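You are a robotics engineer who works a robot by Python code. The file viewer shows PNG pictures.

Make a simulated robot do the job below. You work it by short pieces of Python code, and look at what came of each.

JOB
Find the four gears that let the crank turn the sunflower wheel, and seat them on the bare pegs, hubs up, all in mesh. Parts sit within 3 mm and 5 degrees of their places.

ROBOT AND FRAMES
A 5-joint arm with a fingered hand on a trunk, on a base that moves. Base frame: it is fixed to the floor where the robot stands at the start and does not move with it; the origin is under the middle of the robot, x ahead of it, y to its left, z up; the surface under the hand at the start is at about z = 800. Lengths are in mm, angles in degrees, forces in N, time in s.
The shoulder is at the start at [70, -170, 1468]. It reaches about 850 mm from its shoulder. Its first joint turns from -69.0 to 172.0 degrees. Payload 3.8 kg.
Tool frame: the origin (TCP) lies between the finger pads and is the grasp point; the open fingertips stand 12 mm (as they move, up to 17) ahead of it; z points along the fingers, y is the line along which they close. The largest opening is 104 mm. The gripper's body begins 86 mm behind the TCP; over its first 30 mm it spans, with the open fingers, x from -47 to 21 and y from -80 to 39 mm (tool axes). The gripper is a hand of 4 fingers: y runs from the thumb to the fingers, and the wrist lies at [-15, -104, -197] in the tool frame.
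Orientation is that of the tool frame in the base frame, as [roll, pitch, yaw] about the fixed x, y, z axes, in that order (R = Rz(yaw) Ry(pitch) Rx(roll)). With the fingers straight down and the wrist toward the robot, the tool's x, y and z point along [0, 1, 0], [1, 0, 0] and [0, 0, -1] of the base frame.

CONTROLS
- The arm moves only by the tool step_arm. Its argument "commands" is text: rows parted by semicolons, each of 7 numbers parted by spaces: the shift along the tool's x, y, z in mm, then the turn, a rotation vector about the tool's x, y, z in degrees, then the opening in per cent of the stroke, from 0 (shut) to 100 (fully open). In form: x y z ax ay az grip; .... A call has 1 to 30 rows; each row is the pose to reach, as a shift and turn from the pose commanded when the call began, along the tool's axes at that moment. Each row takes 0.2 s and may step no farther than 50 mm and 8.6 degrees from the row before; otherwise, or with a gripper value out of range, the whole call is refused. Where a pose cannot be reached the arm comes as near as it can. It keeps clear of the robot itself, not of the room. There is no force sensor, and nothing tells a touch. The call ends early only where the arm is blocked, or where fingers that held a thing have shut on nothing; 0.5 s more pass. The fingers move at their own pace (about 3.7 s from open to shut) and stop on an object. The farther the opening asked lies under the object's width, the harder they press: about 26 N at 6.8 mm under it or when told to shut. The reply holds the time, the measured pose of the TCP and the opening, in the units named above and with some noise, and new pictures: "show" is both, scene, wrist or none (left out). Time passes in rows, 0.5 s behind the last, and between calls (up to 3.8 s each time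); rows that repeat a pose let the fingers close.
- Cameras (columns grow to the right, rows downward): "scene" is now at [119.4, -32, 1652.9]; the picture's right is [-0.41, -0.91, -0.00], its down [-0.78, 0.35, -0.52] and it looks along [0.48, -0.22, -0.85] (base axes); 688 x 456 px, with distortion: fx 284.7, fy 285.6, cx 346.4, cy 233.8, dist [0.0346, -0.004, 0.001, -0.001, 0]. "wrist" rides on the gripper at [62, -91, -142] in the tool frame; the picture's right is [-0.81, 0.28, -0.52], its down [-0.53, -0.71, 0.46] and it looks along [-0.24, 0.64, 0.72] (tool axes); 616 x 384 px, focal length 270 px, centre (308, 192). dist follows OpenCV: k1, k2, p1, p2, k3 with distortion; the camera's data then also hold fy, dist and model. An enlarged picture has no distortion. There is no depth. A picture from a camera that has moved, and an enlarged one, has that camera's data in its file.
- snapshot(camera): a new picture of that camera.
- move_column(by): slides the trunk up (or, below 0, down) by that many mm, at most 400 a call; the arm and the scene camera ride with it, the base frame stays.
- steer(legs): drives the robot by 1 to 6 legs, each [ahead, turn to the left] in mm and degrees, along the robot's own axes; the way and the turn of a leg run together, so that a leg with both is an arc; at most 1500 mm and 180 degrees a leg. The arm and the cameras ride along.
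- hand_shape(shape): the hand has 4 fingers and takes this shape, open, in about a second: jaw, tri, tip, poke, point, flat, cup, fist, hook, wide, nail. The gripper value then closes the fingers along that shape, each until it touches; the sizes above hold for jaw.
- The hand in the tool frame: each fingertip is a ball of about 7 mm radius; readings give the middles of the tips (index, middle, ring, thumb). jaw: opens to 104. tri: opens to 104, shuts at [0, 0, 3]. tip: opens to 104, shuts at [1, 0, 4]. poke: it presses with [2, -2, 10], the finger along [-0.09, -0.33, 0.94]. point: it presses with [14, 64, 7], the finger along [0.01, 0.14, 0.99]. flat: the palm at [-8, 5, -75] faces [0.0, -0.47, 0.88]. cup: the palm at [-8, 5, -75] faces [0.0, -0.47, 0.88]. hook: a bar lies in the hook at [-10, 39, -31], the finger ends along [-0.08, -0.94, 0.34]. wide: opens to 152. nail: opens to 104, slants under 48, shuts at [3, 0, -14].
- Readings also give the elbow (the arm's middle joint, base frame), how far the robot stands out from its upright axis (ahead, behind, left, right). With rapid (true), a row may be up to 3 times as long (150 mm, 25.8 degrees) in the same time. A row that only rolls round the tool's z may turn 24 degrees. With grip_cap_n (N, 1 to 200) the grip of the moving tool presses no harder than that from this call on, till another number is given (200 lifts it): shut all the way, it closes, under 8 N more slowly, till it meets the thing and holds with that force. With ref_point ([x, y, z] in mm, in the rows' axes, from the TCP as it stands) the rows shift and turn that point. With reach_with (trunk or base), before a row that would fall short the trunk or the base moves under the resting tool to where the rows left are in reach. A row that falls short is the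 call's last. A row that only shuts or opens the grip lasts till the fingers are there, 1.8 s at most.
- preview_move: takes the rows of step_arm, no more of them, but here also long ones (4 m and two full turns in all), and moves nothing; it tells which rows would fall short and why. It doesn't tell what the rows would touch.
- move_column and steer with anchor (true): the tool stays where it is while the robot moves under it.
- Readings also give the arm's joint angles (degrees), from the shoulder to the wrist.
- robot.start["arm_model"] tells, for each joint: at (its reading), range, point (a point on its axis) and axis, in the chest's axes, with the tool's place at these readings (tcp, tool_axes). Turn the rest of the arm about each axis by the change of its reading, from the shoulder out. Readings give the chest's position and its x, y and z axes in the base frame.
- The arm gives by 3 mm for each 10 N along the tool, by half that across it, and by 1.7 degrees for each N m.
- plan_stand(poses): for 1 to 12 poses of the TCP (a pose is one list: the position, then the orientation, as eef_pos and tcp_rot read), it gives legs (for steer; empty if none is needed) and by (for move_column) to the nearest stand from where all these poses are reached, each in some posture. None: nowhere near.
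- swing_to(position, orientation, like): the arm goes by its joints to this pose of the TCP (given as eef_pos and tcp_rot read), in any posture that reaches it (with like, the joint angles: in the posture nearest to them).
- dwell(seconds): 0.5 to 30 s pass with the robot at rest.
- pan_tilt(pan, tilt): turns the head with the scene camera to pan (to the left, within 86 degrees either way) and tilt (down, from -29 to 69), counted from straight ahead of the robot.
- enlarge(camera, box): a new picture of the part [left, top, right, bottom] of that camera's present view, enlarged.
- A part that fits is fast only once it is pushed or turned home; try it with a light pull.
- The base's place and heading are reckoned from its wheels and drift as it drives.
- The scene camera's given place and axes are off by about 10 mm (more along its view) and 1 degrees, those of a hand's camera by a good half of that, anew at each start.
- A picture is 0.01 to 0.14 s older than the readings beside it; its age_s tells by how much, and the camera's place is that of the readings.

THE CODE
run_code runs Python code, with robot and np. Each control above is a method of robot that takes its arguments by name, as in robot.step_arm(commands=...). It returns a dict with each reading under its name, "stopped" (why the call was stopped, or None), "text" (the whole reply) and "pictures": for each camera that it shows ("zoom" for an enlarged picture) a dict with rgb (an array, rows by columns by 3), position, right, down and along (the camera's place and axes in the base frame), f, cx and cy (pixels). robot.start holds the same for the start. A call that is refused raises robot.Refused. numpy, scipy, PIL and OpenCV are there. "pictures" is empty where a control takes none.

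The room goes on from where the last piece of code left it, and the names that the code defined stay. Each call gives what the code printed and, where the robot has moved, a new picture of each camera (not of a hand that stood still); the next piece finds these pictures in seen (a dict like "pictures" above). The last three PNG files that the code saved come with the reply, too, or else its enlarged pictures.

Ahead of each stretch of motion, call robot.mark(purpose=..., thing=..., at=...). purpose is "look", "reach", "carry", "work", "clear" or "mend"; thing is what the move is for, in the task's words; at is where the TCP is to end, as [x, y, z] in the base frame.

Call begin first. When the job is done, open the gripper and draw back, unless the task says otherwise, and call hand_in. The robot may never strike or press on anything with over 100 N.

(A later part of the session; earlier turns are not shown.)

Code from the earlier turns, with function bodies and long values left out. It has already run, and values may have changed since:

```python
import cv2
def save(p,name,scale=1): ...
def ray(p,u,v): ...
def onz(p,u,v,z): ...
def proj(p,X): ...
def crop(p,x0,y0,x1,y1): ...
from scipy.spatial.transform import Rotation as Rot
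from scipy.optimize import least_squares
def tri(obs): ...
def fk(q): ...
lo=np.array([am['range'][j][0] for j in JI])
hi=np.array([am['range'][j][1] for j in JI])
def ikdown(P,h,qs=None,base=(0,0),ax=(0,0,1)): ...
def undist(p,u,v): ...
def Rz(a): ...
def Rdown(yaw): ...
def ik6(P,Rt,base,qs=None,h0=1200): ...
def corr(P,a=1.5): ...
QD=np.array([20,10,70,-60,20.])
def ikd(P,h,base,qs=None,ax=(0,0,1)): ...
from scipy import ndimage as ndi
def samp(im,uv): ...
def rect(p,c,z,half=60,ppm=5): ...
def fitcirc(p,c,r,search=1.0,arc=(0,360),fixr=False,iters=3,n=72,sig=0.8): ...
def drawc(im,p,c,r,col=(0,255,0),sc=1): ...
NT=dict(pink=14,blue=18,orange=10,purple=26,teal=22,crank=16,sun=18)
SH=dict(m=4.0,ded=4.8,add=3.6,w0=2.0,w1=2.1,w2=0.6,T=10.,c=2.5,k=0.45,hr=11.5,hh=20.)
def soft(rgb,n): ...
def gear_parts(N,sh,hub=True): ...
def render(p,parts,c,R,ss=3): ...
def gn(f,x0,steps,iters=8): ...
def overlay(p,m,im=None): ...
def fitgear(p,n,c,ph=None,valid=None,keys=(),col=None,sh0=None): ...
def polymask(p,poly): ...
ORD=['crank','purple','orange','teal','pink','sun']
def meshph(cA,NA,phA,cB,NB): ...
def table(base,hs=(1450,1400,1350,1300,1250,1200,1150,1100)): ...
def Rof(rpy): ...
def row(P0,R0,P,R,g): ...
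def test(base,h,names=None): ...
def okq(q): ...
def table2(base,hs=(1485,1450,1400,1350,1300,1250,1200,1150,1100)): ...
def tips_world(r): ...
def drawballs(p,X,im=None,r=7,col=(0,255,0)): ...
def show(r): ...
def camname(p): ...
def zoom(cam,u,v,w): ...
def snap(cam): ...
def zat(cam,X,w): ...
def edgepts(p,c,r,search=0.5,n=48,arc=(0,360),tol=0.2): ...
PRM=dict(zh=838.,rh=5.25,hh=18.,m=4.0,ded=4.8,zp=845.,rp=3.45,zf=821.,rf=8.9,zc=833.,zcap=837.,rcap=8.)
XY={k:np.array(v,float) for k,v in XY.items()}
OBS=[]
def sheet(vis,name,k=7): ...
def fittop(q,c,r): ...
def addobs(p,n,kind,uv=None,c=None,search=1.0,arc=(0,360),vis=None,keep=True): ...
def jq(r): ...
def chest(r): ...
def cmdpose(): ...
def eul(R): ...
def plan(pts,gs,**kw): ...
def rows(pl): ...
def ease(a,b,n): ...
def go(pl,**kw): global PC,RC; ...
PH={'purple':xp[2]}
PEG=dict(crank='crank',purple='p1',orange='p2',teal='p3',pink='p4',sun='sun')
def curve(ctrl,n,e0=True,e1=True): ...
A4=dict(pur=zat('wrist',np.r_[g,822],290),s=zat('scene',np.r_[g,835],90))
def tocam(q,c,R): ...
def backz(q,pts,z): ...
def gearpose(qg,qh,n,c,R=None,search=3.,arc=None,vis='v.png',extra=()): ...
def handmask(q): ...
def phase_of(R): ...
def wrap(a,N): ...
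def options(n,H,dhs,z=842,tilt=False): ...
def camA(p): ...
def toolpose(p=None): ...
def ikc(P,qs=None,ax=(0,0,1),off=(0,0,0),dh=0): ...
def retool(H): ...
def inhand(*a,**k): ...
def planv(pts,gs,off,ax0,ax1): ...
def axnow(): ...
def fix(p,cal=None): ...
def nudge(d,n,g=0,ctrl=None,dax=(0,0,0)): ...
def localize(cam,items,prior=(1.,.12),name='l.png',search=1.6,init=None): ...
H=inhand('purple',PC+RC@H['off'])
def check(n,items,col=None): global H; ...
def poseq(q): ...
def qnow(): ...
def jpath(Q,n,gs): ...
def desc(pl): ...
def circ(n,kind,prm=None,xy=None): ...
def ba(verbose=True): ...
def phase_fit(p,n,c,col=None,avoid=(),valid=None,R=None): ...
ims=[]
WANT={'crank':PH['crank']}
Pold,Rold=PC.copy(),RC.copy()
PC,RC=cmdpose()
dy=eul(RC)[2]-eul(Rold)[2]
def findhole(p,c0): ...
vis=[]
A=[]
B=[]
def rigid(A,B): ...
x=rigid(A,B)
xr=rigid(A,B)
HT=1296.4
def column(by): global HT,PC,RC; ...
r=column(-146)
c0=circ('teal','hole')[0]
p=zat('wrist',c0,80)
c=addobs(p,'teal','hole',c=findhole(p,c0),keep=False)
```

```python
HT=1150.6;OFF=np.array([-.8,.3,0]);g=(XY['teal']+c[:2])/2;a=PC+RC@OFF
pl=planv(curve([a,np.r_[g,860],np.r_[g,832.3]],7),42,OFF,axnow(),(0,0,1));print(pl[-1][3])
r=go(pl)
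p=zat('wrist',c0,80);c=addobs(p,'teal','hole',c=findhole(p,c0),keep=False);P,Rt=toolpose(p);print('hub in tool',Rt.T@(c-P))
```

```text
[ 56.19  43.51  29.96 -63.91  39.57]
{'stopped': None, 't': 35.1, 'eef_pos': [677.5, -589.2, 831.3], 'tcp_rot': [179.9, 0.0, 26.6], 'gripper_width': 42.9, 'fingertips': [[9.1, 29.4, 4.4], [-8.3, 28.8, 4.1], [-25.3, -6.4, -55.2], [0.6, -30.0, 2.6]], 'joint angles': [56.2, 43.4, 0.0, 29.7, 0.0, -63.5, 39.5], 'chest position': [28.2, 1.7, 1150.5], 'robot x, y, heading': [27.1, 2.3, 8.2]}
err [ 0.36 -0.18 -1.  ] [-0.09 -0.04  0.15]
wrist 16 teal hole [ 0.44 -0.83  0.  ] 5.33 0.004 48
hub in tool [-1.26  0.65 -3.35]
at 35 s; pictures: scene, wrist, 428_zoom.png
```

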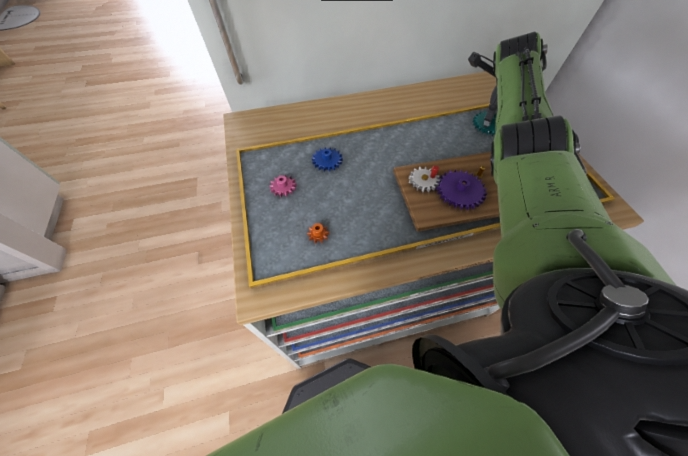

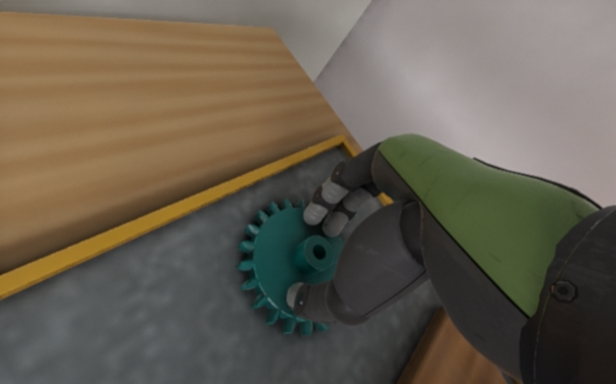

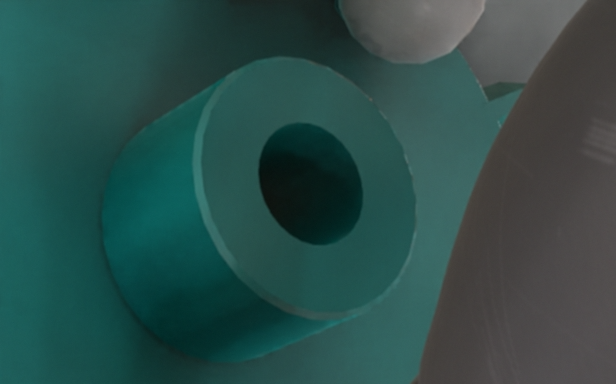

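```python
r=go([(PC,RC,0,None)],grip_cap_n=15)
H=inhand('teal',np.r_[c[:2],817.4]);H_teal0=H
WANT['teal']=8.9
def options(n,H,dhs,z=838,tilt=False,qs=(12,33,65,-50,60)):
    for dh in dhs:
        s=''
        for zz in (z,866):
            p,R,qq_,e=ikc(np.r_[XY[PEG[n]],zz],dh=dh,off=H['off'],ax=-H['Rg'][:,2] if tilt else (0,0,1),qs=np.array(qs,float))
            s+=f" | z{zz} yaw {eul(R)[2]:.1f} {qq_.round(0)} e{e:.1f} phase err {wrap(phase_of(R@H['Rg'])-WANT[n],NT[n]):.2f}"
        print(dh,round(HT+dh),s)
options('teal',H,(290,300,310,320,330,336))
```

```text
{'stopped': None, 't': 37.0, 'eef_pos': [677.5, -589.2, 831.5], 'tcp_rot': [179.8, -0.1, 26.6], 'gripper_width': 12.0, 'fingertips': [[10.4, 12.1, 4.5], [-8.6, 14.8, 3.6], [-25.1, -7.0, -61.5], [-1.3, -15.2, 2.5]], 'joint angles': [56.2, 43.4, 0.0, 29.7, 0.0, -63.5, 39.6], 'chest position': [28.1, 1.6, 1150.5], 'robot x, y, heading': [27.1, 2.3, 8.2]}
err [ 0.36 -0.18 -0.8 ] [-0.13 -0.18  0.15]
gear [ 677.44 -591.32  818.06] axis deg [-0.27 -0.11] res 0.049 48 [115] sd [0.03 0.08 0.1  0.15 0.12]
silhouette [-0.11  0.   10.48] 520.5657207054238
phase [10.52]
in tool [-1.03  1.82 13.45] axis [ 0.19 -0.17]
in tool [-1.66  1.68 13.68] [ 0.18 -0.04]
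290 1441  | z838 yaw 16.0 [  1.  37.  64. -59.  83.] e0.0 phase err 7.58 | z866 yaw 0.0 [  4.  37.  66. -74.  94.] e0.0 phase err 7.96
300 1451  | z838 yaw 20.3 [  0.  36.  62. -55.  80.] e0.0 phase err -4.50 | z866 yaw 6.6 [  2.  37.  66. -69.  90.] e0.0 phase err -1.87
310 1461  | z838 yaw 24.0 [  0.  36.  59. -50.  77.] e0.0 phase err -0.78 | z866 yaw 12.1 [  1.  37.  65. -63.  86.] e0.0 phase err 3.69
320 1471  | z838 yaw 27.3 [  1.  35.  56. -46.  74.] e0.0 phase err 2.45 | z866 yaw 16.9 [  1.  37.  63. -58.  83.] e0.0 phase err -7.88
330 1481  | z838 yaw 30.1 [  2.  35.  53. -41.  71.] e0.0 phase err 5.28 | z866 yaw 21.1 [  0.  36.  61. -54.  79.] e0.0 phase err -3.72
336 1487  | z838 yaw 31.6 [  2.  34.  51. -39.  70.] e0.0 phase err 6.80 | z866 yaw 23.3 [  0.  36.  60. -51.  78.] e0.0 phase err -1.49
at 37 s; pictures: scene, wrist, v.png
```

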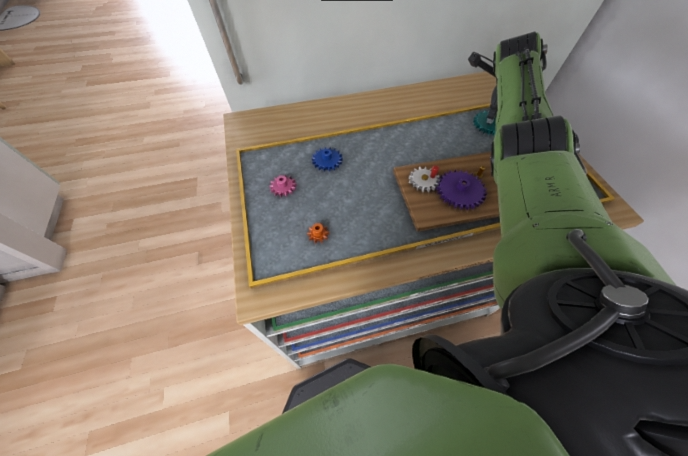

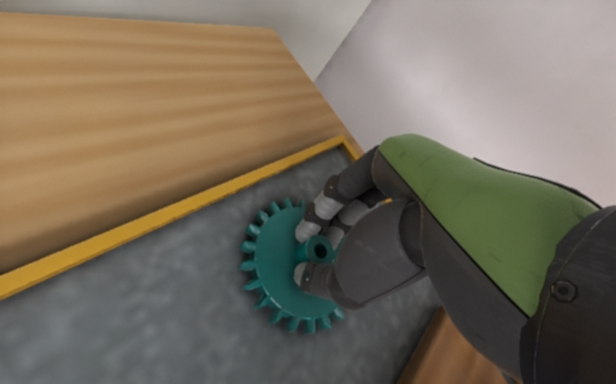

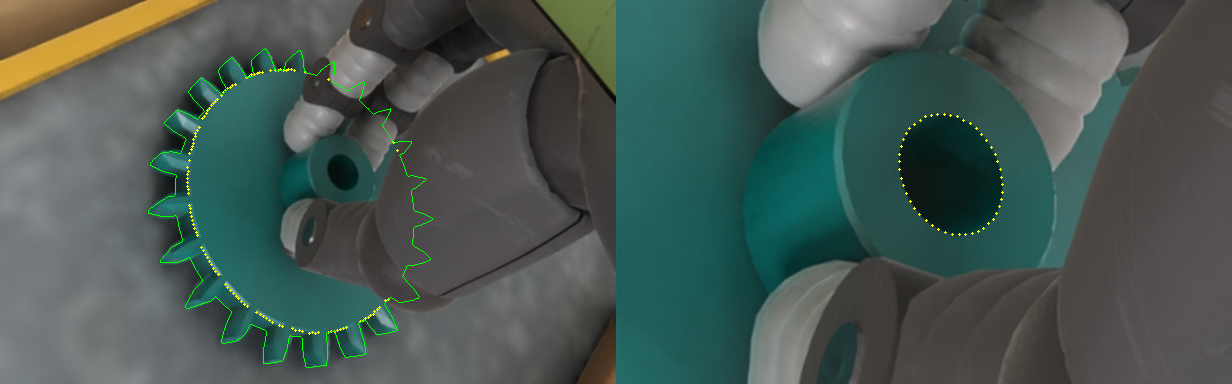

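```python
robot.mark(purpose='carry',thing='teal gear',at=[477,-505,848])
r=column(309)
H=inhand('teal',PC+RC@H['off'])
print(r['chest position'])
```

```text
{'stopped': None, 't': 41.2, 'eef_pos': [678.4, -590.2, 1139.8], 'tcp_rot': [179.9, 0.0, 26.6], 'gripper_width': 12.0, 'fingertips': [[10.4, 12.1, 4.5], [-8.1, 15.5, 4.0], [-25.4, -3.9, -66.0], [-0.4, -16.5, 3.1]], 'joint angles': [56.1, 43.4, 0.0, 29.8, 0.0, -63.6, 39.5], 'chest position': [27.1, 1.3, 1460.8], 'robot x, y, heading': [27.1, 2.3, 8.2]}
HT 1459.8999999999999 1460.3999999999999 [-913.0, 27.0] cmd [ 677.37 -589.09 1140.47] [-179.99   -0.05   26.48] model yaw 26.52683813931665
gear [ 677.36 -590.73 1127.44] axis deg [-0.64 -0.13] res 0.062 48 [117] sd [0.03 0.09 0.13 0.11 0.13]
silhouette [-0.17 -0.36 11.34] 746.6343146781026
phase [11.44]
in tool [-1.16 -0.02 12.36] axis [0.63 0.07]
in tool [-1.47  1.39 13.77] [0.66 0.03]
[27.1, 1.3, 1460.8]
at 41 s; pictures: scene, wrist, v.png
```

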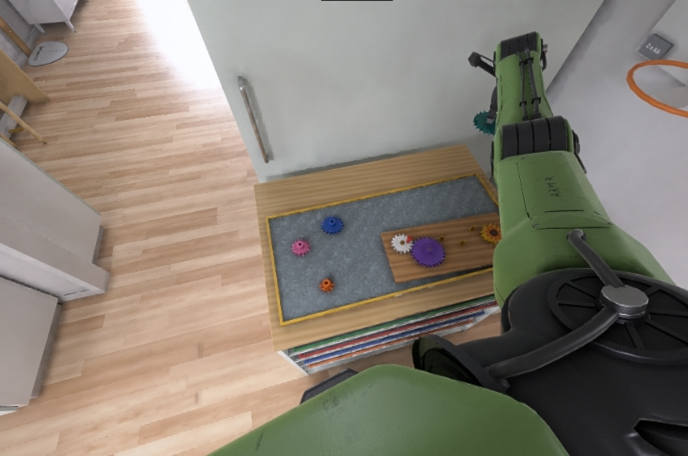

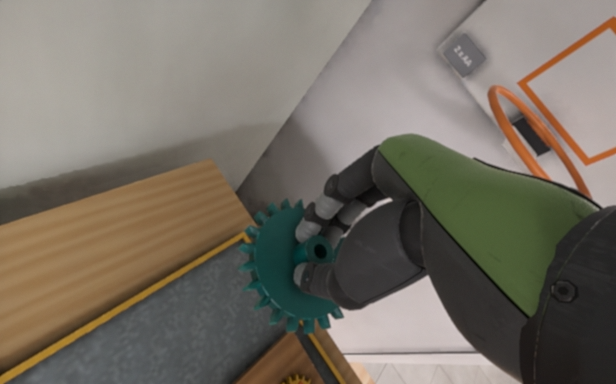

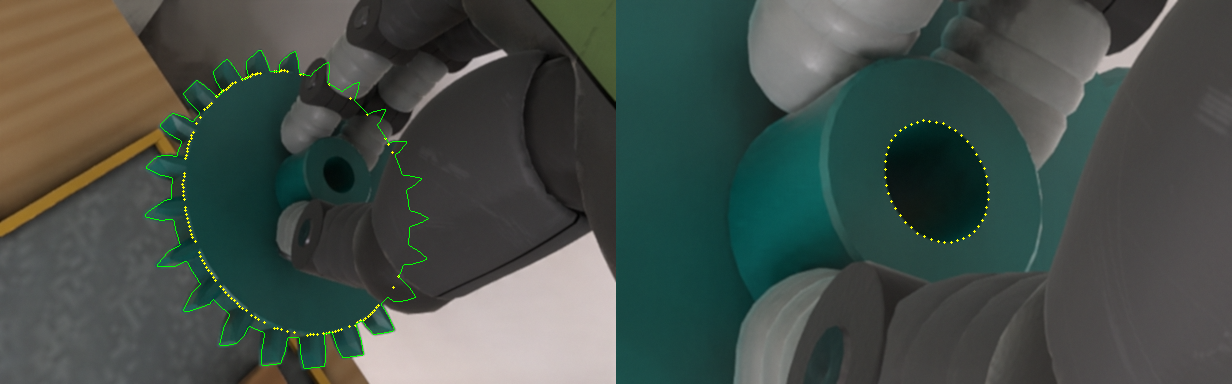

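```python
HT=1459.7
def ikg(P,n,H,w=0.0,want=None,qs=None):
    """gear centre at P; its tilt traded against its tooth phase (w: degrees of tilt per degree of phase)"""
    want=WANT[n] if want is None else want
    qs=qnow() if qs is None else qs
    def f(q):
        p,R=poseq(q);G=R@H['Rg'];return np.r_[20*(p+R@H['off']-P),np.degrees(G[:2,2]),w*((phase_of(G)-want+180)%360-180)]
    s=least_squares(f,qs,bounds=(lo,hi));p,R=poseq(s.x);G=R@H['Rg']
    return p,R,s.x,np.degrees(G[:2,2]),(phase_of(G)-want+180)%360-180
qs=np.array([0,36,59,-50,77.])
for w in (0,.15,.3,1):
    for z in (866,858,848,838,834.3):
        p,R,q_,tl,pe=ikg(np.r_[XY['p3'],z],'teal',H,w,qs=qs);print(w,z,eul(R),q_,tl,round(pe,2))
```

```text
0 866 [-179.97    0.66   12.31] [  1.58  36.89  64.59 -63.87  85.31] [-0.  0.] -11.55
0 858 [-179.97    0.66   16.27] [  0.94  36.69  63.46 -59.85  82.52] [ 0. -0.] -7.59
0 848 [-179.97    0.66   20.63] [  0.56  36.35  61.56 -55.06  79.24] [0. 0.] -3.24
0 838 [-179.97    0.66   24.41] [  0.58  35.9   59.2  -50.48  76.15] [ 0. -0.] 0.54
0 834.3 [-179.97    0.66   25.68] [  0.69  35.71  58.22 -48.84  75.05] [-0.  0.] 1.81
0.15 866 [179.22   0.87  18.1 ] [ -0.61  37.48  66.38 -60.49  81.94] [-0.05  0.84] -5.75
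0.15 858 [179.49   0.81  19.84] [ -0.37  37.04  64.49 -57.73  80.41] [-0.05  0.56] -4.01
0.15 848 [179.8    0.73  22.02] [  0.07  36.47  61.93 -54.21  78.4 ] [-0.03  0.24] -1.84
0.15 838 [-179.93    0.65   24.19] [  0.66  35.88  59.15 -50.61  76.28] [ 0.01 -0.04] 0.33
0.15 834.3 [-179.84    0.62   24.99] [  0.92  35.66  58.05 -49.26  75.48] [ 0.02 -0.13] 1.12
0.3 866 [178.72   1.02  21.37] [ -1.82  37.82  67.27 -58.46  80.06] [-0.15  1.35] -2.48
0.3 858 [179.13   0.91  22.1 ] [ -1.18  37.26  65.08 -56.33  79.08] [-0.11  0.93] -1.75
0.3 848 [179.63   0.78  23.04] [ -0.29  36.57  62.2  -53.58  77.78] [-0.05  0.41] -0.82
0.3 838 [-179.9     0.64   24.01] [  0.72  35.87  59.1  -50.72  76.39] [ 0.01 -0.07] 0.15
0.3 834.3 [-179.73    0.59   24.38] [  1.12  35.61  57.9  -49.63  75.86] [ 0.03 -0.25] 0.52
1 866 [178.37   1.12  23.55] [ -2.62  38.06  67.81 -57.05  78.81] [-0.24  1.71] -0.29
1 858 [178.88   0.99  23.64] [ -1.73  37.42  65.47 -55.35  78.17] [-0.16  1.19] -0.21
1 848 [179.51   0.82  23.76] [ -0.54  36.63  62.37 -53.13  77.34] [-0.07  0.54] -0.1
1 838 [-179.87    0.63   23.88] [  0.76  35.86  59.07 -50.8   76.48] [ 0.01 -0.1 ] 0.02
1 834.3 [-179.65    0.56   23.93] [  1.28  35.57  57.79 -49.91  76.14] [ 0.04 -0.33] 0.06
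at 41 s; pictures: none, as the robot has not moved
```

```python
qh=ikg(np.r_[XY['p3'],866],'teal',H,.3,qs=qs)[2];qh2=ikg(np.r_[XY['p3'],895],'teal',H,.3,qs=qs)[2]
pl=jpath([qnow(),qh2,qh],16,0);desc(pl)
r=go(pl)
```

```text
[ 676.19 -588.88 1137.19] [179.9   0.1  26.3] 0 [ 56.  43.  30. -64.  40.]
[ 672.7  -588.12 1127.92] [179.4   0.3  25.8] 0 [ 53.  43.  32. -64.  42.]
[ 666.82 -586.52 1113.48] [178.8   0.7  25. ] 0 [ 50.  43.  34. -64.  44.]
[ 658.33 -583.69 1094.78] [178.    1.1  24.1] 0 [ 46.  43.  38. -64.  47.]
[ 647.03 -579.32 1072.77] [177.2   1.5  23.3] 0 [ 40.  42.  41. -64.  51.]
[ 632.77 -573.28 1048.53] [176.5   1.8  22.5] 0 [ 35.  42.  45. -64.  55.]
[ 615.63 -565.62 1023.16] [176.    2.   21.9] 0 [ 29.  42.  50. -64.  59.]
[ 595.95 -556.63  997.79] [175.7   2.   21.5] 0 [ 23.  41.  54. -64.  64.]
[ 574.5  -546.82  973.56] [175.7   2.   21.1] 0 [ 17.  41.  58. -64.  68.]
[ 552.53 -536.9   951.51] [175.9   1.8  20.9] 0 [ 12.  40.  61. -63.  71.]
[ 531.35 -527.5   932.19] [176.4   1.7  20.7] 0 [  8.  40.  64. -63.  74.]
[ 512.12 -519.16  915.72] [176.9   1.5  20.7] 0 [  4.  39.  66. -62.  77.]
[ 496.01 -512.34  902.01] [177.5   1.3  20.7] 0 [  1.  39.  68. -61.  79.]
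[ 484.26 -507.46  890.99] [178.1   1.2  20.8] 0 [ -1.  38.  68. -60.  80.]
[ 478.17 -504.95  882.95] [178.5   1.1  21.1] 0 [ -2.  38.  68. -59.  80.]
[ 477.24 -504.52  879.71] [178.7   1.   21.4] 0 [ -2.  38.  67. -58.  80.]
{'stopped': None, 't': 44.7, 'eef_pos': [476.9, -504.5, 879.8], 'tcp_rot': [178.8, 1.0, 21.1], 'gripper_width': 12.1, 'fingertips': [[10.4, 12.1, 4.5], [-7.7, 13.6, 4.6], [-25.4, -3.9, -66.0], [1.1, -16.8, 3.0]], 'joint angles': [-1.7, 37.8, 0.0, 67.3, 0.0, -58.8, 80.2], 'chest position': [27.1, 1.7, 1460.8], 'robot x, y, heading': [27.1, 2.3, 8.2]}
err [-0.34  0.02  0.09] [ 0.08  0.01 -0.27]
at 45 s; pictures: scene, wrist
```

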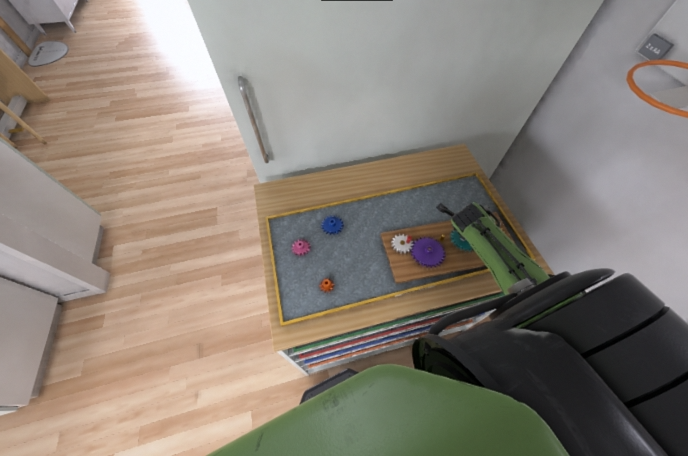

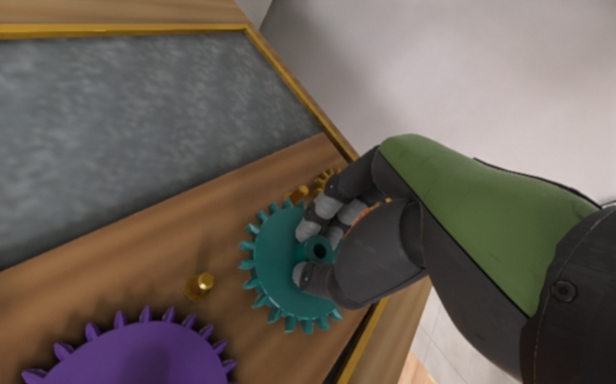

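```python
ITEMS=[('p2','top',70),('p2','fl',80),('p4','top',60),('purple@s','root',270,dict(arc=(-150,-20)))]
check('teal',ITEMS)
def scenecheck(n,arc,items=(('crank','root',70),('purple@s','hole',60),('purple@s','root',70),('blue','hole',60))):
    localize('scene',list(items),prior=(.5,.03),name='m.png')
    ps=fix(zat('scene',H['c'],60));c,rr,e=fitcirc(tocam(ps,H['c'],H['R']@Rz(-phase_of(H['R']))),[0,0,0],2*NT[n]-PRM['ded'],arc=arc,fixr=True,n=160);print('scene minus wrist',c,e)
    im=ps['rgb'].copy();drawc(im,ps,c+H['c'],rr);save(im,'s.png')
scenecheck('teal',(40,180))
```

```text
wrist 19 p2 top [ 0.17 -0.25  0.  ] 3.46 0.011 43
wrist 19 p2 fl [ 0.14 -0.33  0.  ] 8.84 0.07 36
wrist 19 p4 top [-0.02  0.08  0.  ] 3.48 0.033 47
wrist 19 purple@s root [-0.06 -0.46  0.  ] 46.9 0.106 86
 delta [ 0.46 -0.62 -0.71  0.07  0.13  0.03] rms [0.22, 0.3, 0.09, 0.22]
gear [ 477.63 -506.62  865.64] axis deg [-0.23  0.39] res 0.068 48 [109] sd [0.04 0.09 0.13 0.12 0.14]
silhouette [-0.38 -0.75  3.99] 691.4849892608236
phase [4.16]
in tool [ 0.17  1.94 14.2 ] axis [ 1.07 -0.76]
in tool [-1.09  1.65 12.72] [ 1.2  -0.75]
>>> bore bottom - peg [1.41 0.04] z 865.64 phase err -4.74
scene 19 crank root [-0.02  0.05  0.  ] 27.35 0.051 100
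scene 19 purple@s hole [ 0.04 -0.13  0.  ] 5.27 0.024 47
scene 19 purple@s root [-0.07 -0.03  0.  ] 47.33 0.046 116
scene 19 blue hole [0.12 0.01 0.  ] 5.28 0.025 48
 delta [-0.08 -0.01  0.28  0.   -0.   -0.03] rms [0.12, 0.13, 0.13, 0.1]
scene minus wrist [ 0.38 -0.27  0.  ] 0.05338803949841965
at 45 s; pictures: v.png, m.png, s.png
```

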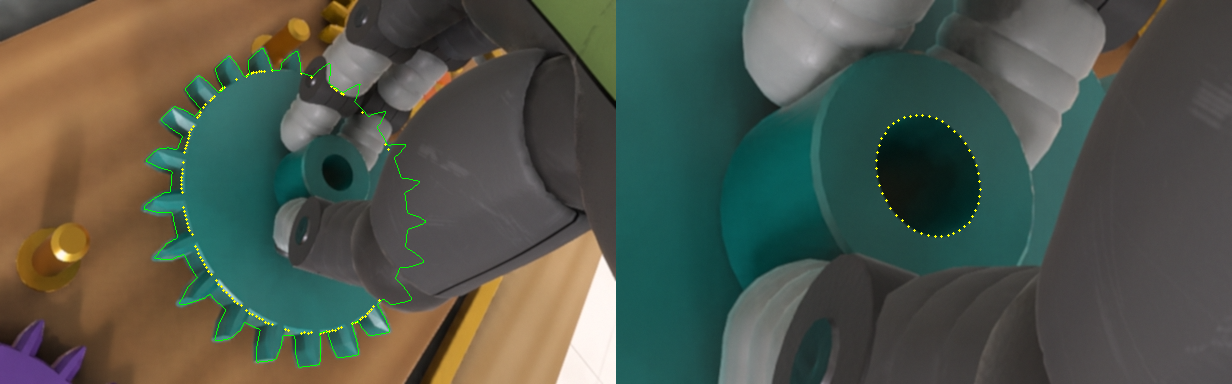

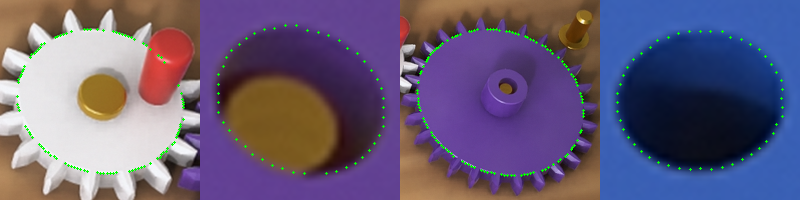

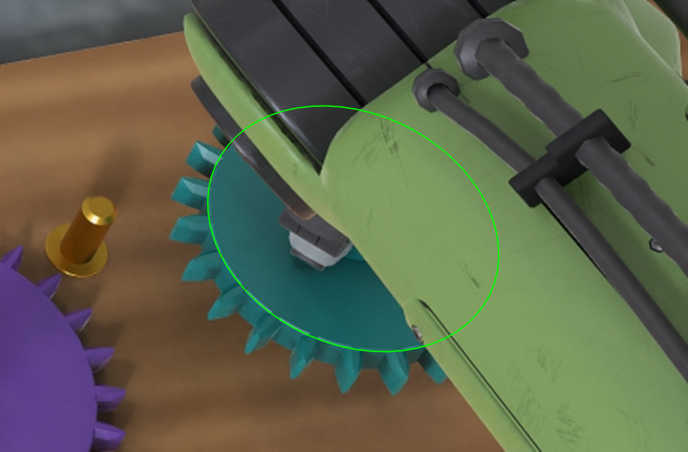

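```python
def relc(H,bias=(0,0,0)): return dict(off=RC.T@(H['c']+np.array(bias)-PC),Rg=RC.T@H['R'])
def gearmove(n,target,k,w,bias=(0,0,0),early=.15,dry=False):
    Hc=relc(H,bias);a=PC+RC@Hc['off'];b=np.array(target,float)
    want=phase_of(H['R'])-wrap(phase_of(H['R'])-WANT[n],NT[n])
    p,R,q_,tl,pe=ikg(b,n,Hc,w,want=want);print('end',eul(R),q_,'tilt',tl,'phase err',round(pe,2))
    pts=curve([a,np.r_[b[:2],a[2]+early*(b[2]-a[2])],b],k);out=[];qs=qnow();ax0=axnow();ax1=R.T@[0,0,-1]
    for P in pts:
        s=np.linalg.norm(P-a)/np.linalg.norm(b-a);p,R,qs,e=ikc(P,qs,off=Hc['off'],ax=ax0*(1-s)+ax1*s);assert e<.3;out.append((p,R,0,qs))
    if dry: desc(out);return
    return go(out)
gearmove('teal',np.r_[XY['p3'],860],4,.3,bias=(.15,-.25,0))
check('teal',ITEMS);scenecheck('teal',(40,180))
```

```text
end [178.54   1.26  24.85] [ -2.67  37.78  66.73 -55.27  77.69] tilt [-0.1   0.64] phase err -1.26
{'stopped': None, 't': 45.8, 'eef_pos': [475.8, -505.2, 873.8], 'tcp_rot': [178.5, 1.2, 24.9], 'gripper_width': 12.1, 'fingertips': [[10.4, 12.1, 4.5], [-7.7, 13.6, 4.6], [-25.4, -3.9, -66.0], [1.1, -16.8, 3.0]], 'joint angles': [-2.7, 37.8, 0.0, 66.7, 0.0, -55.2, 77.8], 'chest position': [26.9, 1.6, 1460.8], 'robot x, y, heading': [27.1, 2.3, 8.2]}
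err [ 0.19 -0.85 -0.26] [-0.01 -0.07  0.06]
wrist 20 p2 top [ 0.2  -0.33  0.  ] 3.46 0.012 45
wrist 20 p2 fl [ 0.13 -0.36  0.  ] 8.9 0.036 33
wrist 20 p4 top [-0.04  0.06  0.  ] 3.48 0.014 47
wrist 20 purple@s root [-0.19  0.09  0.  ] 47.39 0.072 93
 delta [-0.73 -0.12  0.88  0.09  0.09  0.02] rms [0.28, 0.2, 0.08, 0.19]
gear [ 475.85 -506.21  859.51] axis deg [0.1  1.35] res 0.075 48 [113] sd [0.04 0.09 0.12 0.15 0.13]
silhouette [-0.26 -0.57  7.59] 654.9009035754214
phase [7.76]
in tool [-0.08  0.56 14.32] axis [ 0.54 -0.32]
in tool [-0.79  2.13 14.58] [ 0.5  -0.13]
>>> bore bottom - peg [-0.43  0.29] z 859.51 phase err -1.15
scene 20 crank root [0.03 0.05 0.  ] 27.34 0.055 95
scene 20 purple@s hole [-0.07 -0.07  0.  ] 5.3 0.027 47
scene 20 purple@s root [-0.03  0.01  0.  ] 47.32 0.041 119
scene 20 blue hole [0.1  0.01 0.  ] 5.27 0.025 48
 delta [-0.12 -0.04  0.19  0.   -0.   -0.04] rms [0.11, 0.1, 0.14, 0.09]
scene minus wrist [ 0.4  -0.08  0.  ] 0.03544622575696397
at 46 s; pictures: scene, wrist, v.png, m.png, s.png
```

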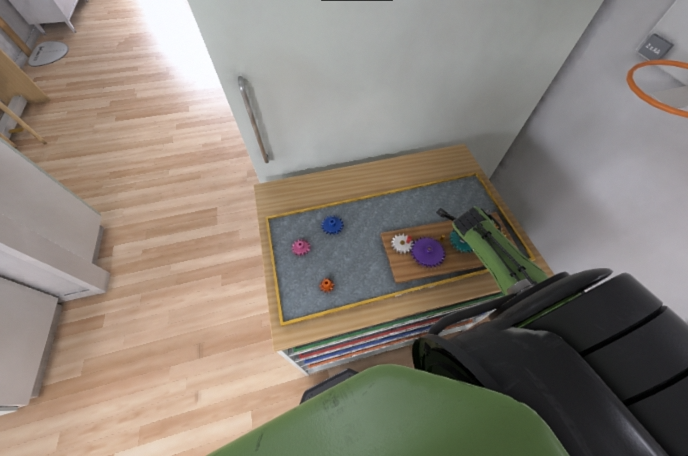

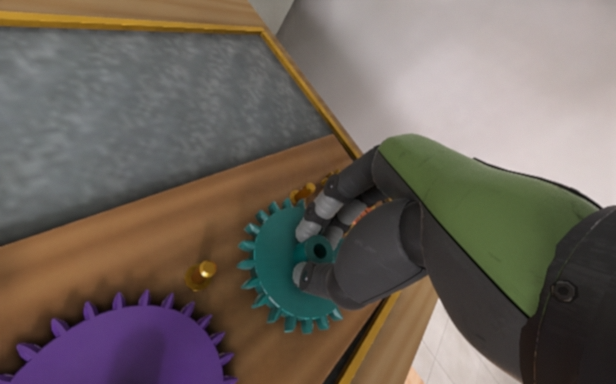

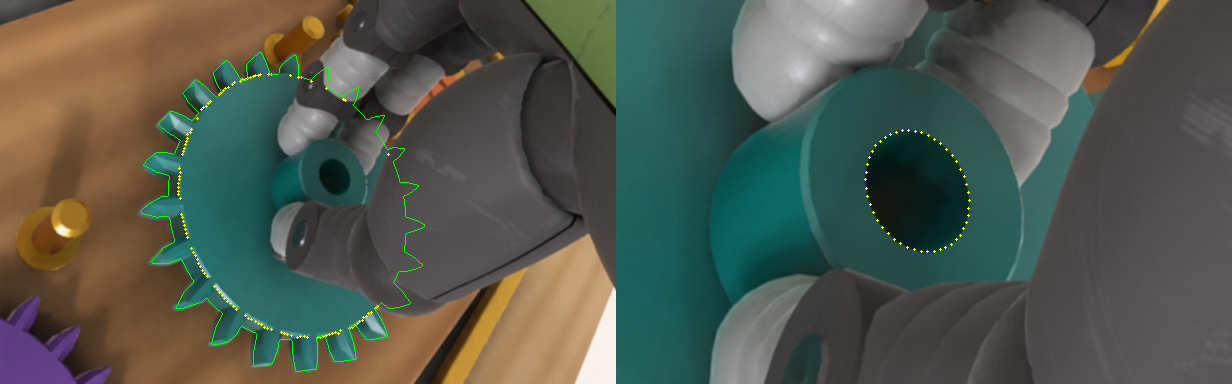

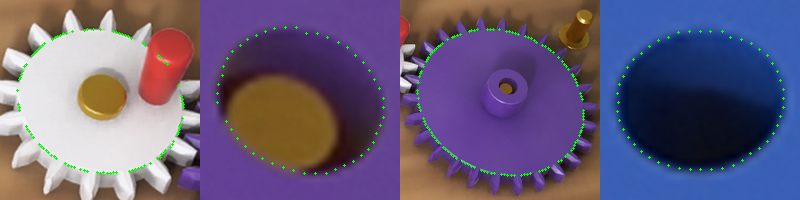

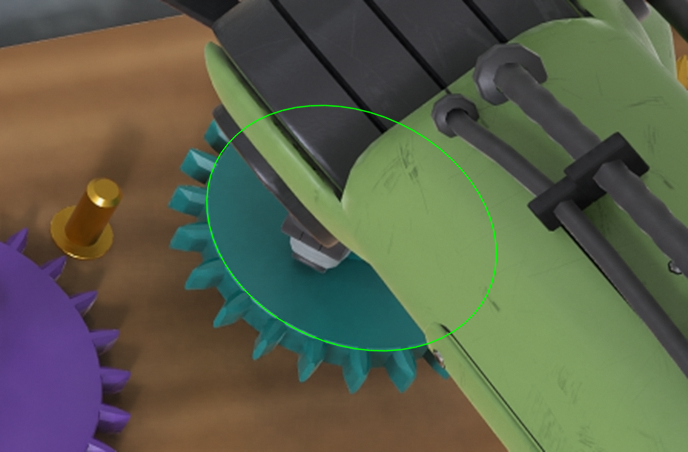

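```python
gearmove('teal',np.r_[XY['p3'],850],5,.4,bias=(.2,-.15,0))
check('teal',ITEMS)
if abs(H['c'][2]-850)<1.6 and np.linalg.norm(H['c'][:2]-XY['p3'])<1.5:
    gearmove('teal',np.r_[XY['p3'],834.2],6,1.0,bias=(.2,-.15,0),early=.5)
    check('teal',ITEMS)
```

```text
end [179.     0.81  25.15] [ -1.78  37.1   63.93 -52.74  77.06] tilt [-0.12  0.74] phase err -0.85
{'stopped': None, 't': 47.1, 'eef_pos': [475.8, -504.8, 865.1], 'tcp_rot': [179.1, 0.6, 25.0], 'gripper_width': 12.2, 'fingertips': [[10.4, 12.1, 4.5], [-7.5, 14.8, 3.6], [-25.4, -3.9, -66.0], [-0.1, -16.2, 3.0]], 'joint angles': [-1.7, 37.0, 0.0, 63.9, 0.0, -52.8, 77.3], 'chest position': [27.1, 1.5, 1460.8], 'robot x, y, heading': [27.1, 2.3, 8.3]}
err [0.04 0.08 0.53] [ 0.18 -0.15 -0.15]
wrist 21 p2 top [ 0.22 -0.38  0.  ] 3.46 0.019 37
wrist 21 p2 fl [ 0.12 -0.37  0.  ] 8.89 0.037 33
wrist 21 p4 top [0.01 0.07 0.  ] 3.48 0.003 47
wrist 21 purple@s root [-0.13 -0.01  0.  ] 47.3 0.061 101
 delta [-0.99 -0.1   1.32  0.05  0.11  0.06] rms [0.34, 0.2, 0.08, 0.19]
gear [ 476.06 -506.8   850.12] axis deg [-0.82  1.55] res 0.05 48 [123] sd [0.04 0.07 0.1  0.1  0.11]
silhouette [-0.26 -0.42  8.55] 733.6014862659479
phase [8.73]
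in tool [-0.45  1.69 15.01] axis [0.69 0.85]
in tool [-0.88  2.62 14.85] [0.78 0.98]
>>> bore bottom - peg [-0.06 -0.34] z 850.12 phase err -0.16
end [-179.83    1.08   25.22] [  0.76  35.72  58.4  -49.71  75.12] tilt [-0.08  0.6 ] phase err -0.11
{'stopped': None, 't': 48.6, 'eef_pos': [477.0, -505.0, 848.3], 'tcp_rot': [-179.8, 1.0, 25.4], 'gripper_width': 12.2, 'fingertips': [[10.4, 12.1, 4.5], [-7.5, 14.8, 3.6], [-25.4, -3.9, -66.0], [-0.1, -16.2, 3.0]], 'joint angles': [0.9, 35.7, 0.0, 58.2, 0.0, -49.6, 74.8], 'chest position': [27.0, 1.7, 1460.8], 'robot x, y, heading': [27.0, 2.3, 8.2]}
err [ 1.05 -0.1  -0.38] [ 0.06 -0.06  0.18]
wrist 22 p2 top [ 0.17 -0.34  0.  ] 3.45 0.008 39
wrist 22 p2 fl [ 0.17 -0.36  0.  ] 8.82 0.039 31
wrist 22 p4 top [-0.04  0.09  0.  ] 3.47 0.02 36
wrist 22 purple@s root [-0.03 -0.32  0.  ] 47.04 0.073 102
 delta [-0.56 -0.38 -0.29  0.05  0.15  0.08] rms [0.29, 0.22, 0.09, 0.18]
gear [ 476.17 -507.04  833.96] axis deg [-0.14  0.59] res 0.063 46 [128] sd [0.03 0.07 0.1  0.11 0.13]
silhouette [-0.43 -0.77  8.84] 937.759574262892
phase [9.13]
in tool [-1.37  1.54 14.36] axis [0.87 0.8 ]
in tool [-0.7   1.84 13.16] [0.94 0.79]
>>> bore bottom - peg [-0.07 -0.41] z 833.96 phase err 0.23
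at 49 s; pictures: scene, wrist, l.png, v.png
```

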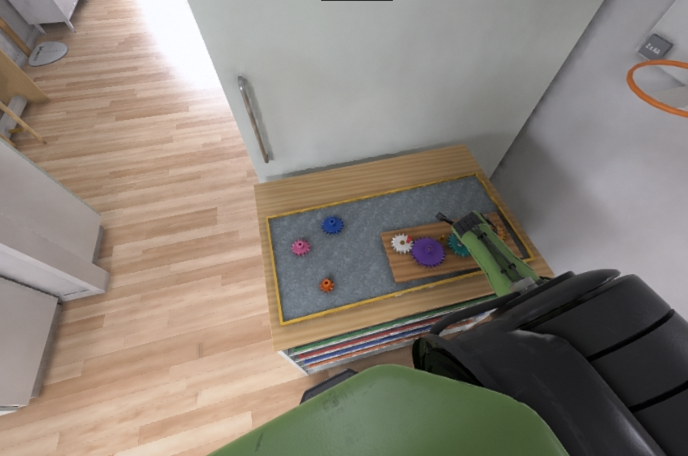

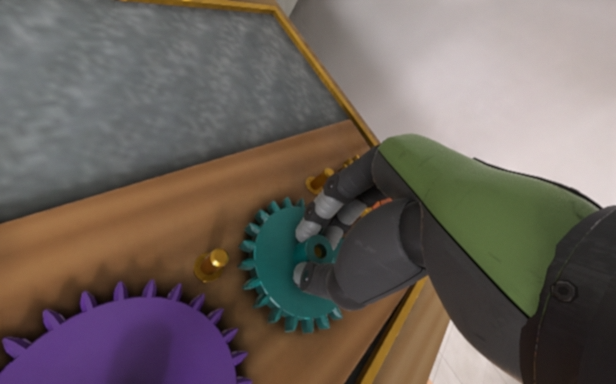

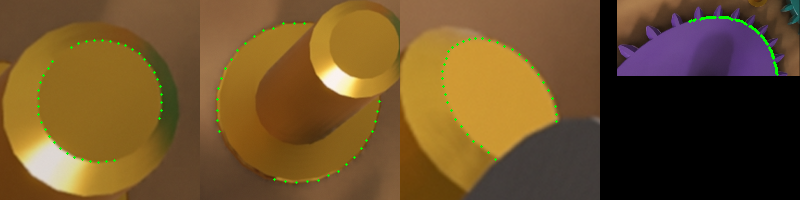

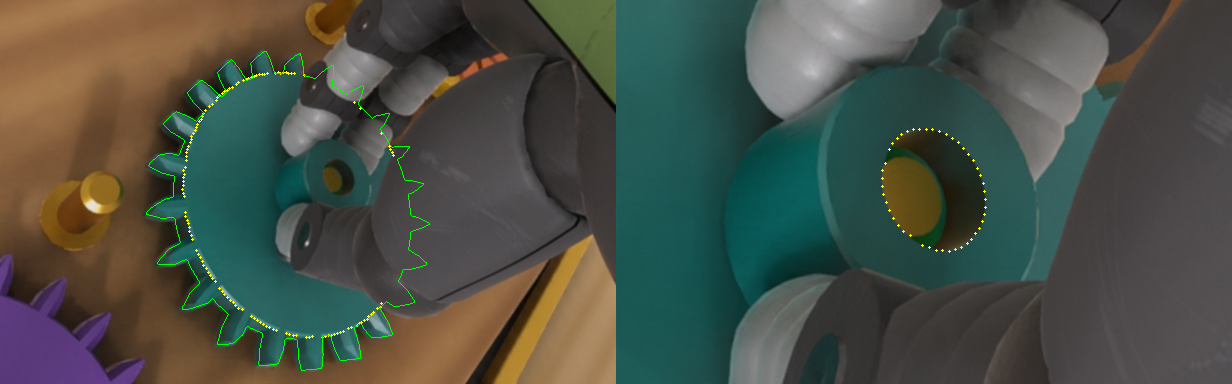

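```python
robot.mark(purpose='clear',thing='teal gear',at=PC.round(1).tolist())
r=go([(PC,RC,42,None)])
def ikt(P,yaw,w,qs):
    def f(q):
        p,R=poseq(q);return np.r_[20*(p-P),np.degrees(R[:2,2]),w*(phase_of(R)-yaw)]
    return least_squares(f,qs,bounds=(lo,hi)).x
q0_=qnow();y0=phase_of(RC);g=XY['orange']
Q=[q0_,ikt(PC+[0,0,28],y0,.3,q0_),ikt(PC+[0,30,62],y0+8,.3,q0_),ikc(np.r_[472,-280,912],qs=QD)[2],ikc(np.r_[g+[0,-25],900],qs=QD,off=OFF)[2],ikc(np.r_[g,862],qs=QD,off=OFF)[2]]
pl=jpath(Q,22,42);desc(pl);print(robot.preview_move(commands=rows(pl))['text'])
print(max(np.degrees(Rot.from_matrix(a[1].T@b[1]).magnitude()) for a,b in zip(pl,pl[1:])),max(np.linalg.norm(a[0]-b[0]) for a,b in zip(pl,pl[1:])))
```

```text
{'stopped': None, 't': 50.1, 'eef_pos': [477.0, -504.9, 848.6], 'tcp_rot': [-179.8, 1.1, 25.4], 'gripper_width': 41.7, 'fingertips': [[8.6, 28.7, 3.2], [-8.2, 29.2, 4.0], [-25.1, -7.2, -55.5], [0.0, -29.6, 3.1]], 'joint angles': [0.8, 35.7, 0.0, 58.3, 0.0, -49.7, 74.9], 'chest position': [26.8, 1.7, 1460.8], 'robot x, y, heading': [27.1, 2.3, 8.3]}
err [ 1.05  0.   -0.08] [0.02 0.03 0.18]
[ 476.07 -505.12  851.96] [180.    1.   24.9] 42 [  0.  36.  59. -51.  76.]
[ 476.4  -504.86  861.74] [179.4   0.8  24.1] 42 [ -1.  37.  63. -53.  77.]
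[ 476.82 -500.84  877.98] [178.5   0.5  23.7] 42 [ -3.  38.  68. -57.  79.]
[ 477.03 -489.03  895.38] [177.7   0.5  25.3] 42 [ -6.  39.  75. -60.  80.]
[ 477.34 -468.3   900.68] [178.1   0.9  29.2] 42 [ -8.  38.  80. -61.  78.]
[ 477.39 -444.03  901.14] [178.9   1.2  33.9] 42 [ -9.  37.  83. -62.  74.]
[ 477.1  -417.26  900.43] [179.8   1.3  39.3] 42 [-10.  36.  87. -61.  70.]
[ 476.49 -388.48  899.81] [-179.4    1.2   45.1] 42 [-11.  34.  90. -61.  65.]
[ 475.58 -358.19  899.91] [-178.9    1.    51.3] 42 [-12.  31.  93. -60.  59.]
[ 473.87 -326.59  899.86] [-178.5    0.7   57.6] 42 [-13.  29.  96. -59.  53.]
[ 471.62 -294.12  899.31] [-178.2    0.5   63.9] 42 [-13.  26.  98. -58.  46.]
[ 469.36 -261.25  898.2 ] [-178.1    0.3   70. ] 42 [-13.  22. 100. -57.  39.]
[ 467.54 -228.45  896.59] [-178.     0.2   75.8] 42 [-13.  18. 101. -57.  31.]
[ 466.45 -196.25  894.69] [-177.9    0.1   81.2] 42 [-13.  14. 102. -56.  24.]
[ 466.15 -165.31  892.86] [-178.    -0.    86.2] 42 [-12.  10. 102. -56.  17.]
[ 466.65 -136.58  891.09] [-178.2   -0.1   90.8] 42 [-11.   6. 101. -55.  10.]
[ 467.7  -110.71  888.63] [-178.7   -0.1   94.9] 42 [-11.   3. 100. -54.   5.]
[468.92 -88.34 884.69] [-179.2   -0.1   98.3] 42 [-10.  -0.  99. -52.  -0.]
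[469.89 -70.25 878.81] [-179.6   -0.1  101. ] 42 [ -9.  -3.  97. -51.  -4.]
[470.25 -57.37 871.44] [-179.9   -0.   102.8] 42 [ -9.  -4.  94. -49.  -7.]
[470.06 -50.13 864.77] [-180.    -0.   103.8] 42 [ -8.  -5.  93. -47.  -8.]
[469.87 -47.9  862.  ] [-180.    -0.   104.1] 42 [ -8.  -5.  92. -47.  -8.]
every row is in reach
fingertips at the last pose, as now bent (base frame): [[496.0, -32.0, 858.0], [500.0, -49.0, 858.0], [469.0, -74.0, 918.0], [441.0, -55.0, 858.0]]
6.325660494539347 32.97024517356474
at 50 s; pictures: scene, wrist
```

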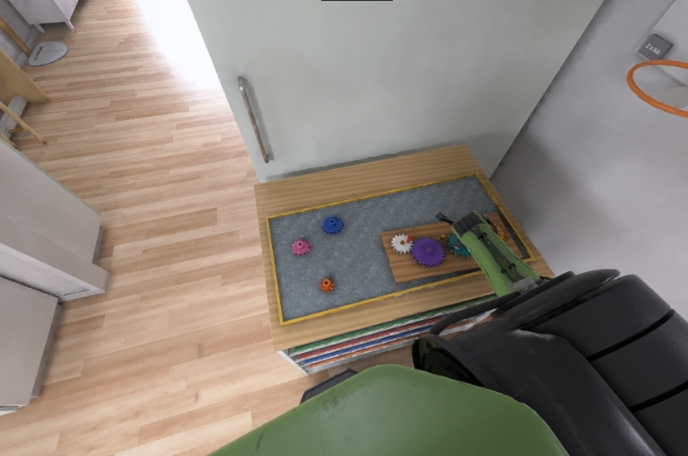

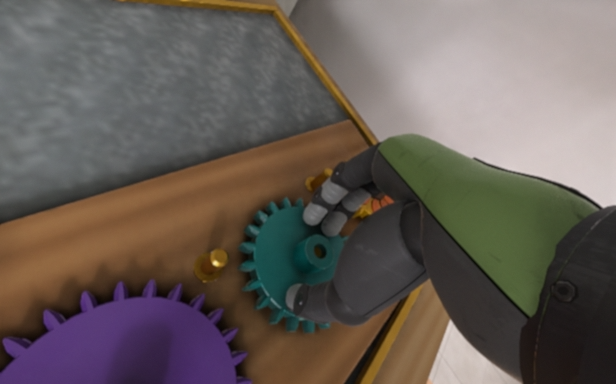

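```python
robot.mark(purpose='reach',thing='orange gear',at=[470,-48,832])
r=go(pl)
c0=circ('orange','hole')[0];p=zat('wrist',c0,80);c=addobs(p,'orange','hole',c=findhole(p,c0),keep=False);P,Rt=toolpose(p);print('hub in tool',Rt.T@(c-P))
XY['teal@s']=XY['p3'].copy()
localize('scene',[('crank','root',70),('p2','top',60),('p4','top',60),('sun','root',60),('purple@s','hole',60)],prior=(.5,.03),name='m.png')
vis=[]
for n,k in (('teal@s','hole'),('teal@s','root'),('purple@s','root')): addobs(zat('scene',circ(n,k)[0],60),n,k,vis=vis,keep=False)
save(zat('scene',np.r_[490,-470,835],130),'a.png')
```

```text
{'stopped': None, 't': 55.0, 'eef_pos': [470.1, -48.4, 862.4], 'tcp_rot': [-179.8, 0.0, 104.2], 'gripper_width': 41.3, 'fingertips': [[8.6, 28.7, 3.2], [-8.2, 29.2, 4.0], [-25.1, -7.2, -55.5], [-0.5, -28.5, 3.1]], 'joint angles': [-8.3, -5.1, 0.0, 91.7, 0.0, -46.9, -8.5], 'chest position': [26.9, 1.8, 1460.8], 'robot x, y, heading': [27.1, 2.3, 8.2]}
err [ 0.23 -0.5   0.4 ] [-0.05  0.19  0.14]
wrist 24 orange hole [-1.2   1.02  0.  ] 5.32 0.006 45
hub in tool [-0.06  1.35 27.05]
scene 24 crank root [-0.02  0.06  0.  ] 27.36 0.053 99
scene 24 p2 top [ 0.17 -0.12  0.  ] 3.46 0.034 45
scene 24 p4 top [-0.02 -0.03  0.  ] 3.42 0.051 43
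scene 24 sun root [-0.03  0.01  0.  ] 31.42 0.045 111
scene 24 purple@s hole [-0.03 -0.02  0.  ] 5.26 0.037 47
 delta [ 0.03 -0.02  0.4   0.   -0.01 -0.01] rms [0.12, 0.16, 0.06, 0.1, 0.07]
scene 24 teal@s hole [ 0.1  -0.22  0.  ] 5.28 0.041 45
scene 24 teal@s root [-0.17 -0.08  0.  ] 39.38 0.046 116
scene 24 purple@s root [-0.08  0.06  0.  ] 47.29 0.043 122
at 55 s; pictures: scene, wrist, m.png, a.png
```

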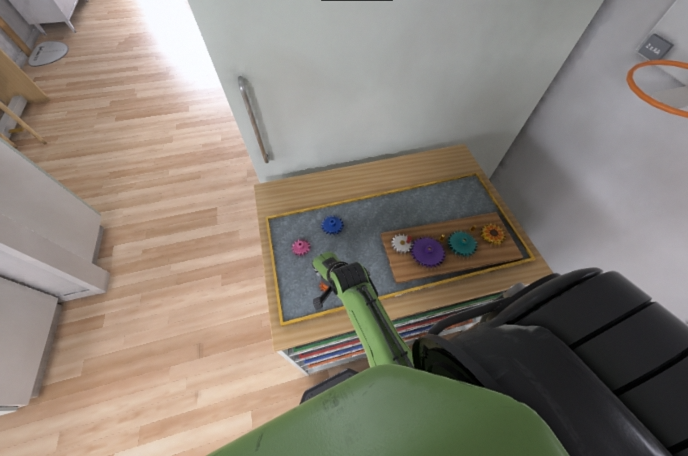

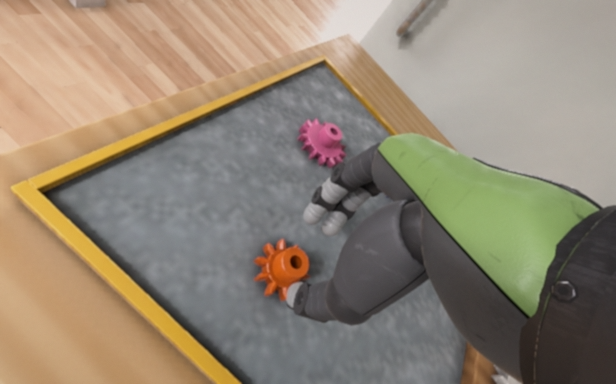

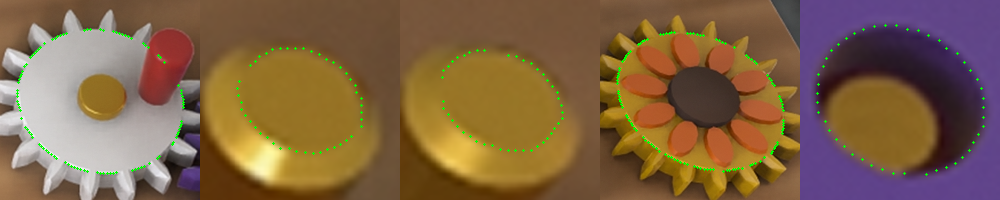

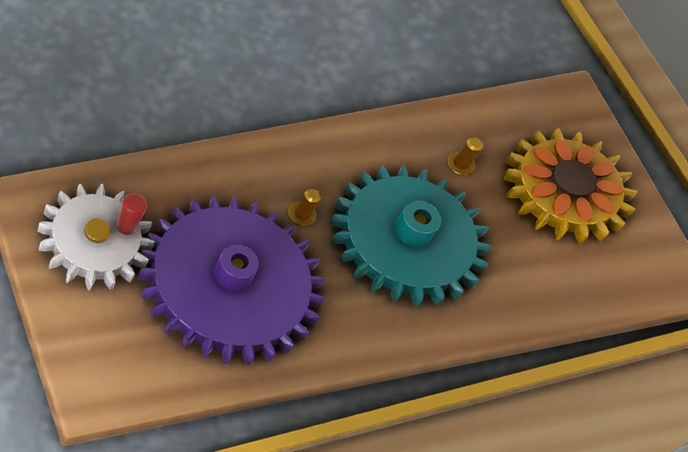

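```python
XY['teal@s']=XY['p3']+[0,-.15];XY['p2']=XY['p2']+[.12,-.15]
def phases(lst):
    ims=[]
    for n,f_,av in lst:
        c=circ(f_,'root')[0];PH[n],im=phase_fit(zat('scene',c,65),n,c,avoid=av);ims.append(im[56:396,130:560])
    sheet(ims,'p.png',len(ims))
def between(n,a,b):
    w1=meshph(XY[PEG[a]],NT[a],PH[a],XY[PEG[n]],NT[n]);w2=meshph(XY[PEG[b]],NT[b],PH[b],XY[PEG[n]],NT[n]);WANT[n]=w1+wrap(w2-w1,NT[n])/2;print(n,w1,w2,WANT[n])
phases((('purple','purple@s',[(*XY['crank'],834.4,36,10)]),('teal','teal@s',[]),('sun','sun',[])));print(PH)
between('orange','purple','teal');between('pink','teal','sun')
a=PC+RC@OFF;g=(XY['orange']+(PC+RC@(Rt.T@(c-P)))[:2])/2;print(g)
pl=planv(curve([a,np.r_[g,852],np.r_[g,832.0]],6),42,OFF,axnow(),(0,0,1))
r=go(pl)
p=zat('wrist',c0,80);c=addobs(p,'orange','hole',c=findhole(p,c0),keep=False);P,Rt=toolpose(p);ht=Rt.T@(c-P);print('hub in tool',ht)
if np.linalg.norm(ht[:2]-OFF[:2])<2.5 and soft(p['rgb'],'orange').mean()>.2:
    r=go([(PC,RC,0,None)],grip_cap_n=15)
    H=inhand('orange',np.r_[c[:2],817.4]);H_or0=H
```

```text
{'purple': np.float64(0.8252959134236313), 'pink': np.float64(4.248219386898834), 'orange': np.float64(5.252688913801492), 'teal': np.float64(10.527234148631885), 'crank': np.float64(17.045184421314996), 'sun': np.float64(1.5827707870278855)}
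orange 34.42372694496919 33.03161151396955 33.72766922946937
pink 4.304250466377908 8.61807285812855 6.461161662253229
[470.78 -48.12]
{'stopped': None, 't': 56.6, 'eef_pos': [470.4, -47.3, 833.0], 'tcp_rot': [-179.8, 0.1, 104.1], 'gripper_width': 41.3, 'fingertips': [[8.6, 28.7, 3.2], [-8.2, 29.2, 4.0], [-25.1, -7.2, -55.5], [-0.5, -28.5, 3.1]], 'joint angles': [-6.7, -4.8, 0.0, 84.1, 0.0, -40.8, -8.2], 'chest position': [26.7, 1.8, 1460.8], 'robot x, y, heading': [27.1, 2.3, 8.2]}
err [0.1  0.11 1.  ] [-0.15  0.17  0.31]
wrist 25 orange hole [-3.08  0.94  0.  ] 5.28 0.005 42
hub in tool [-0.15 -0.46 -3.51]
{'stopped': None, 't': 58.5, 'eef_pos': [470.6, -47.0, 833.2], 'tcp_rot': [-179.9, 0.1, 104.1], 'gripper_width': 11.2, 'fingertips': [[9.4, 12.8, 5.4], [-8.7, 15.4, 4.5], [-24.8, -6.4, -61.2], [-0.9, -15.0, 2.7]], 'joint angles': [-6.7, -4.8, 0.0, 84.2, 0.0, -40.8, -8.2], 'chest position': [26.8, 1.8, 1460.8], 'robot x, y, heading': [27.1, 2.3, 8.2]}
err [0.3  0.41 1.2 ] [-0.12  0.07  0.31]
gear [472.06 -49.   815.73] axis deg [-2.55  2.29] res 0.068 48 [115] sd [0.17 0.08 0.27 0.2  0.19]
silhouette [-1.43  1.06  4.94] 378.63827942038614
phase [4.95]
in tool [-2.26  0.96 17.48] axis [-2.75  2.01]
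in tool [-2.78  3.72 15.94] [-2.74  2.1 ]
at 58 s; pictures: scene, wrist, p.png, v.png
```

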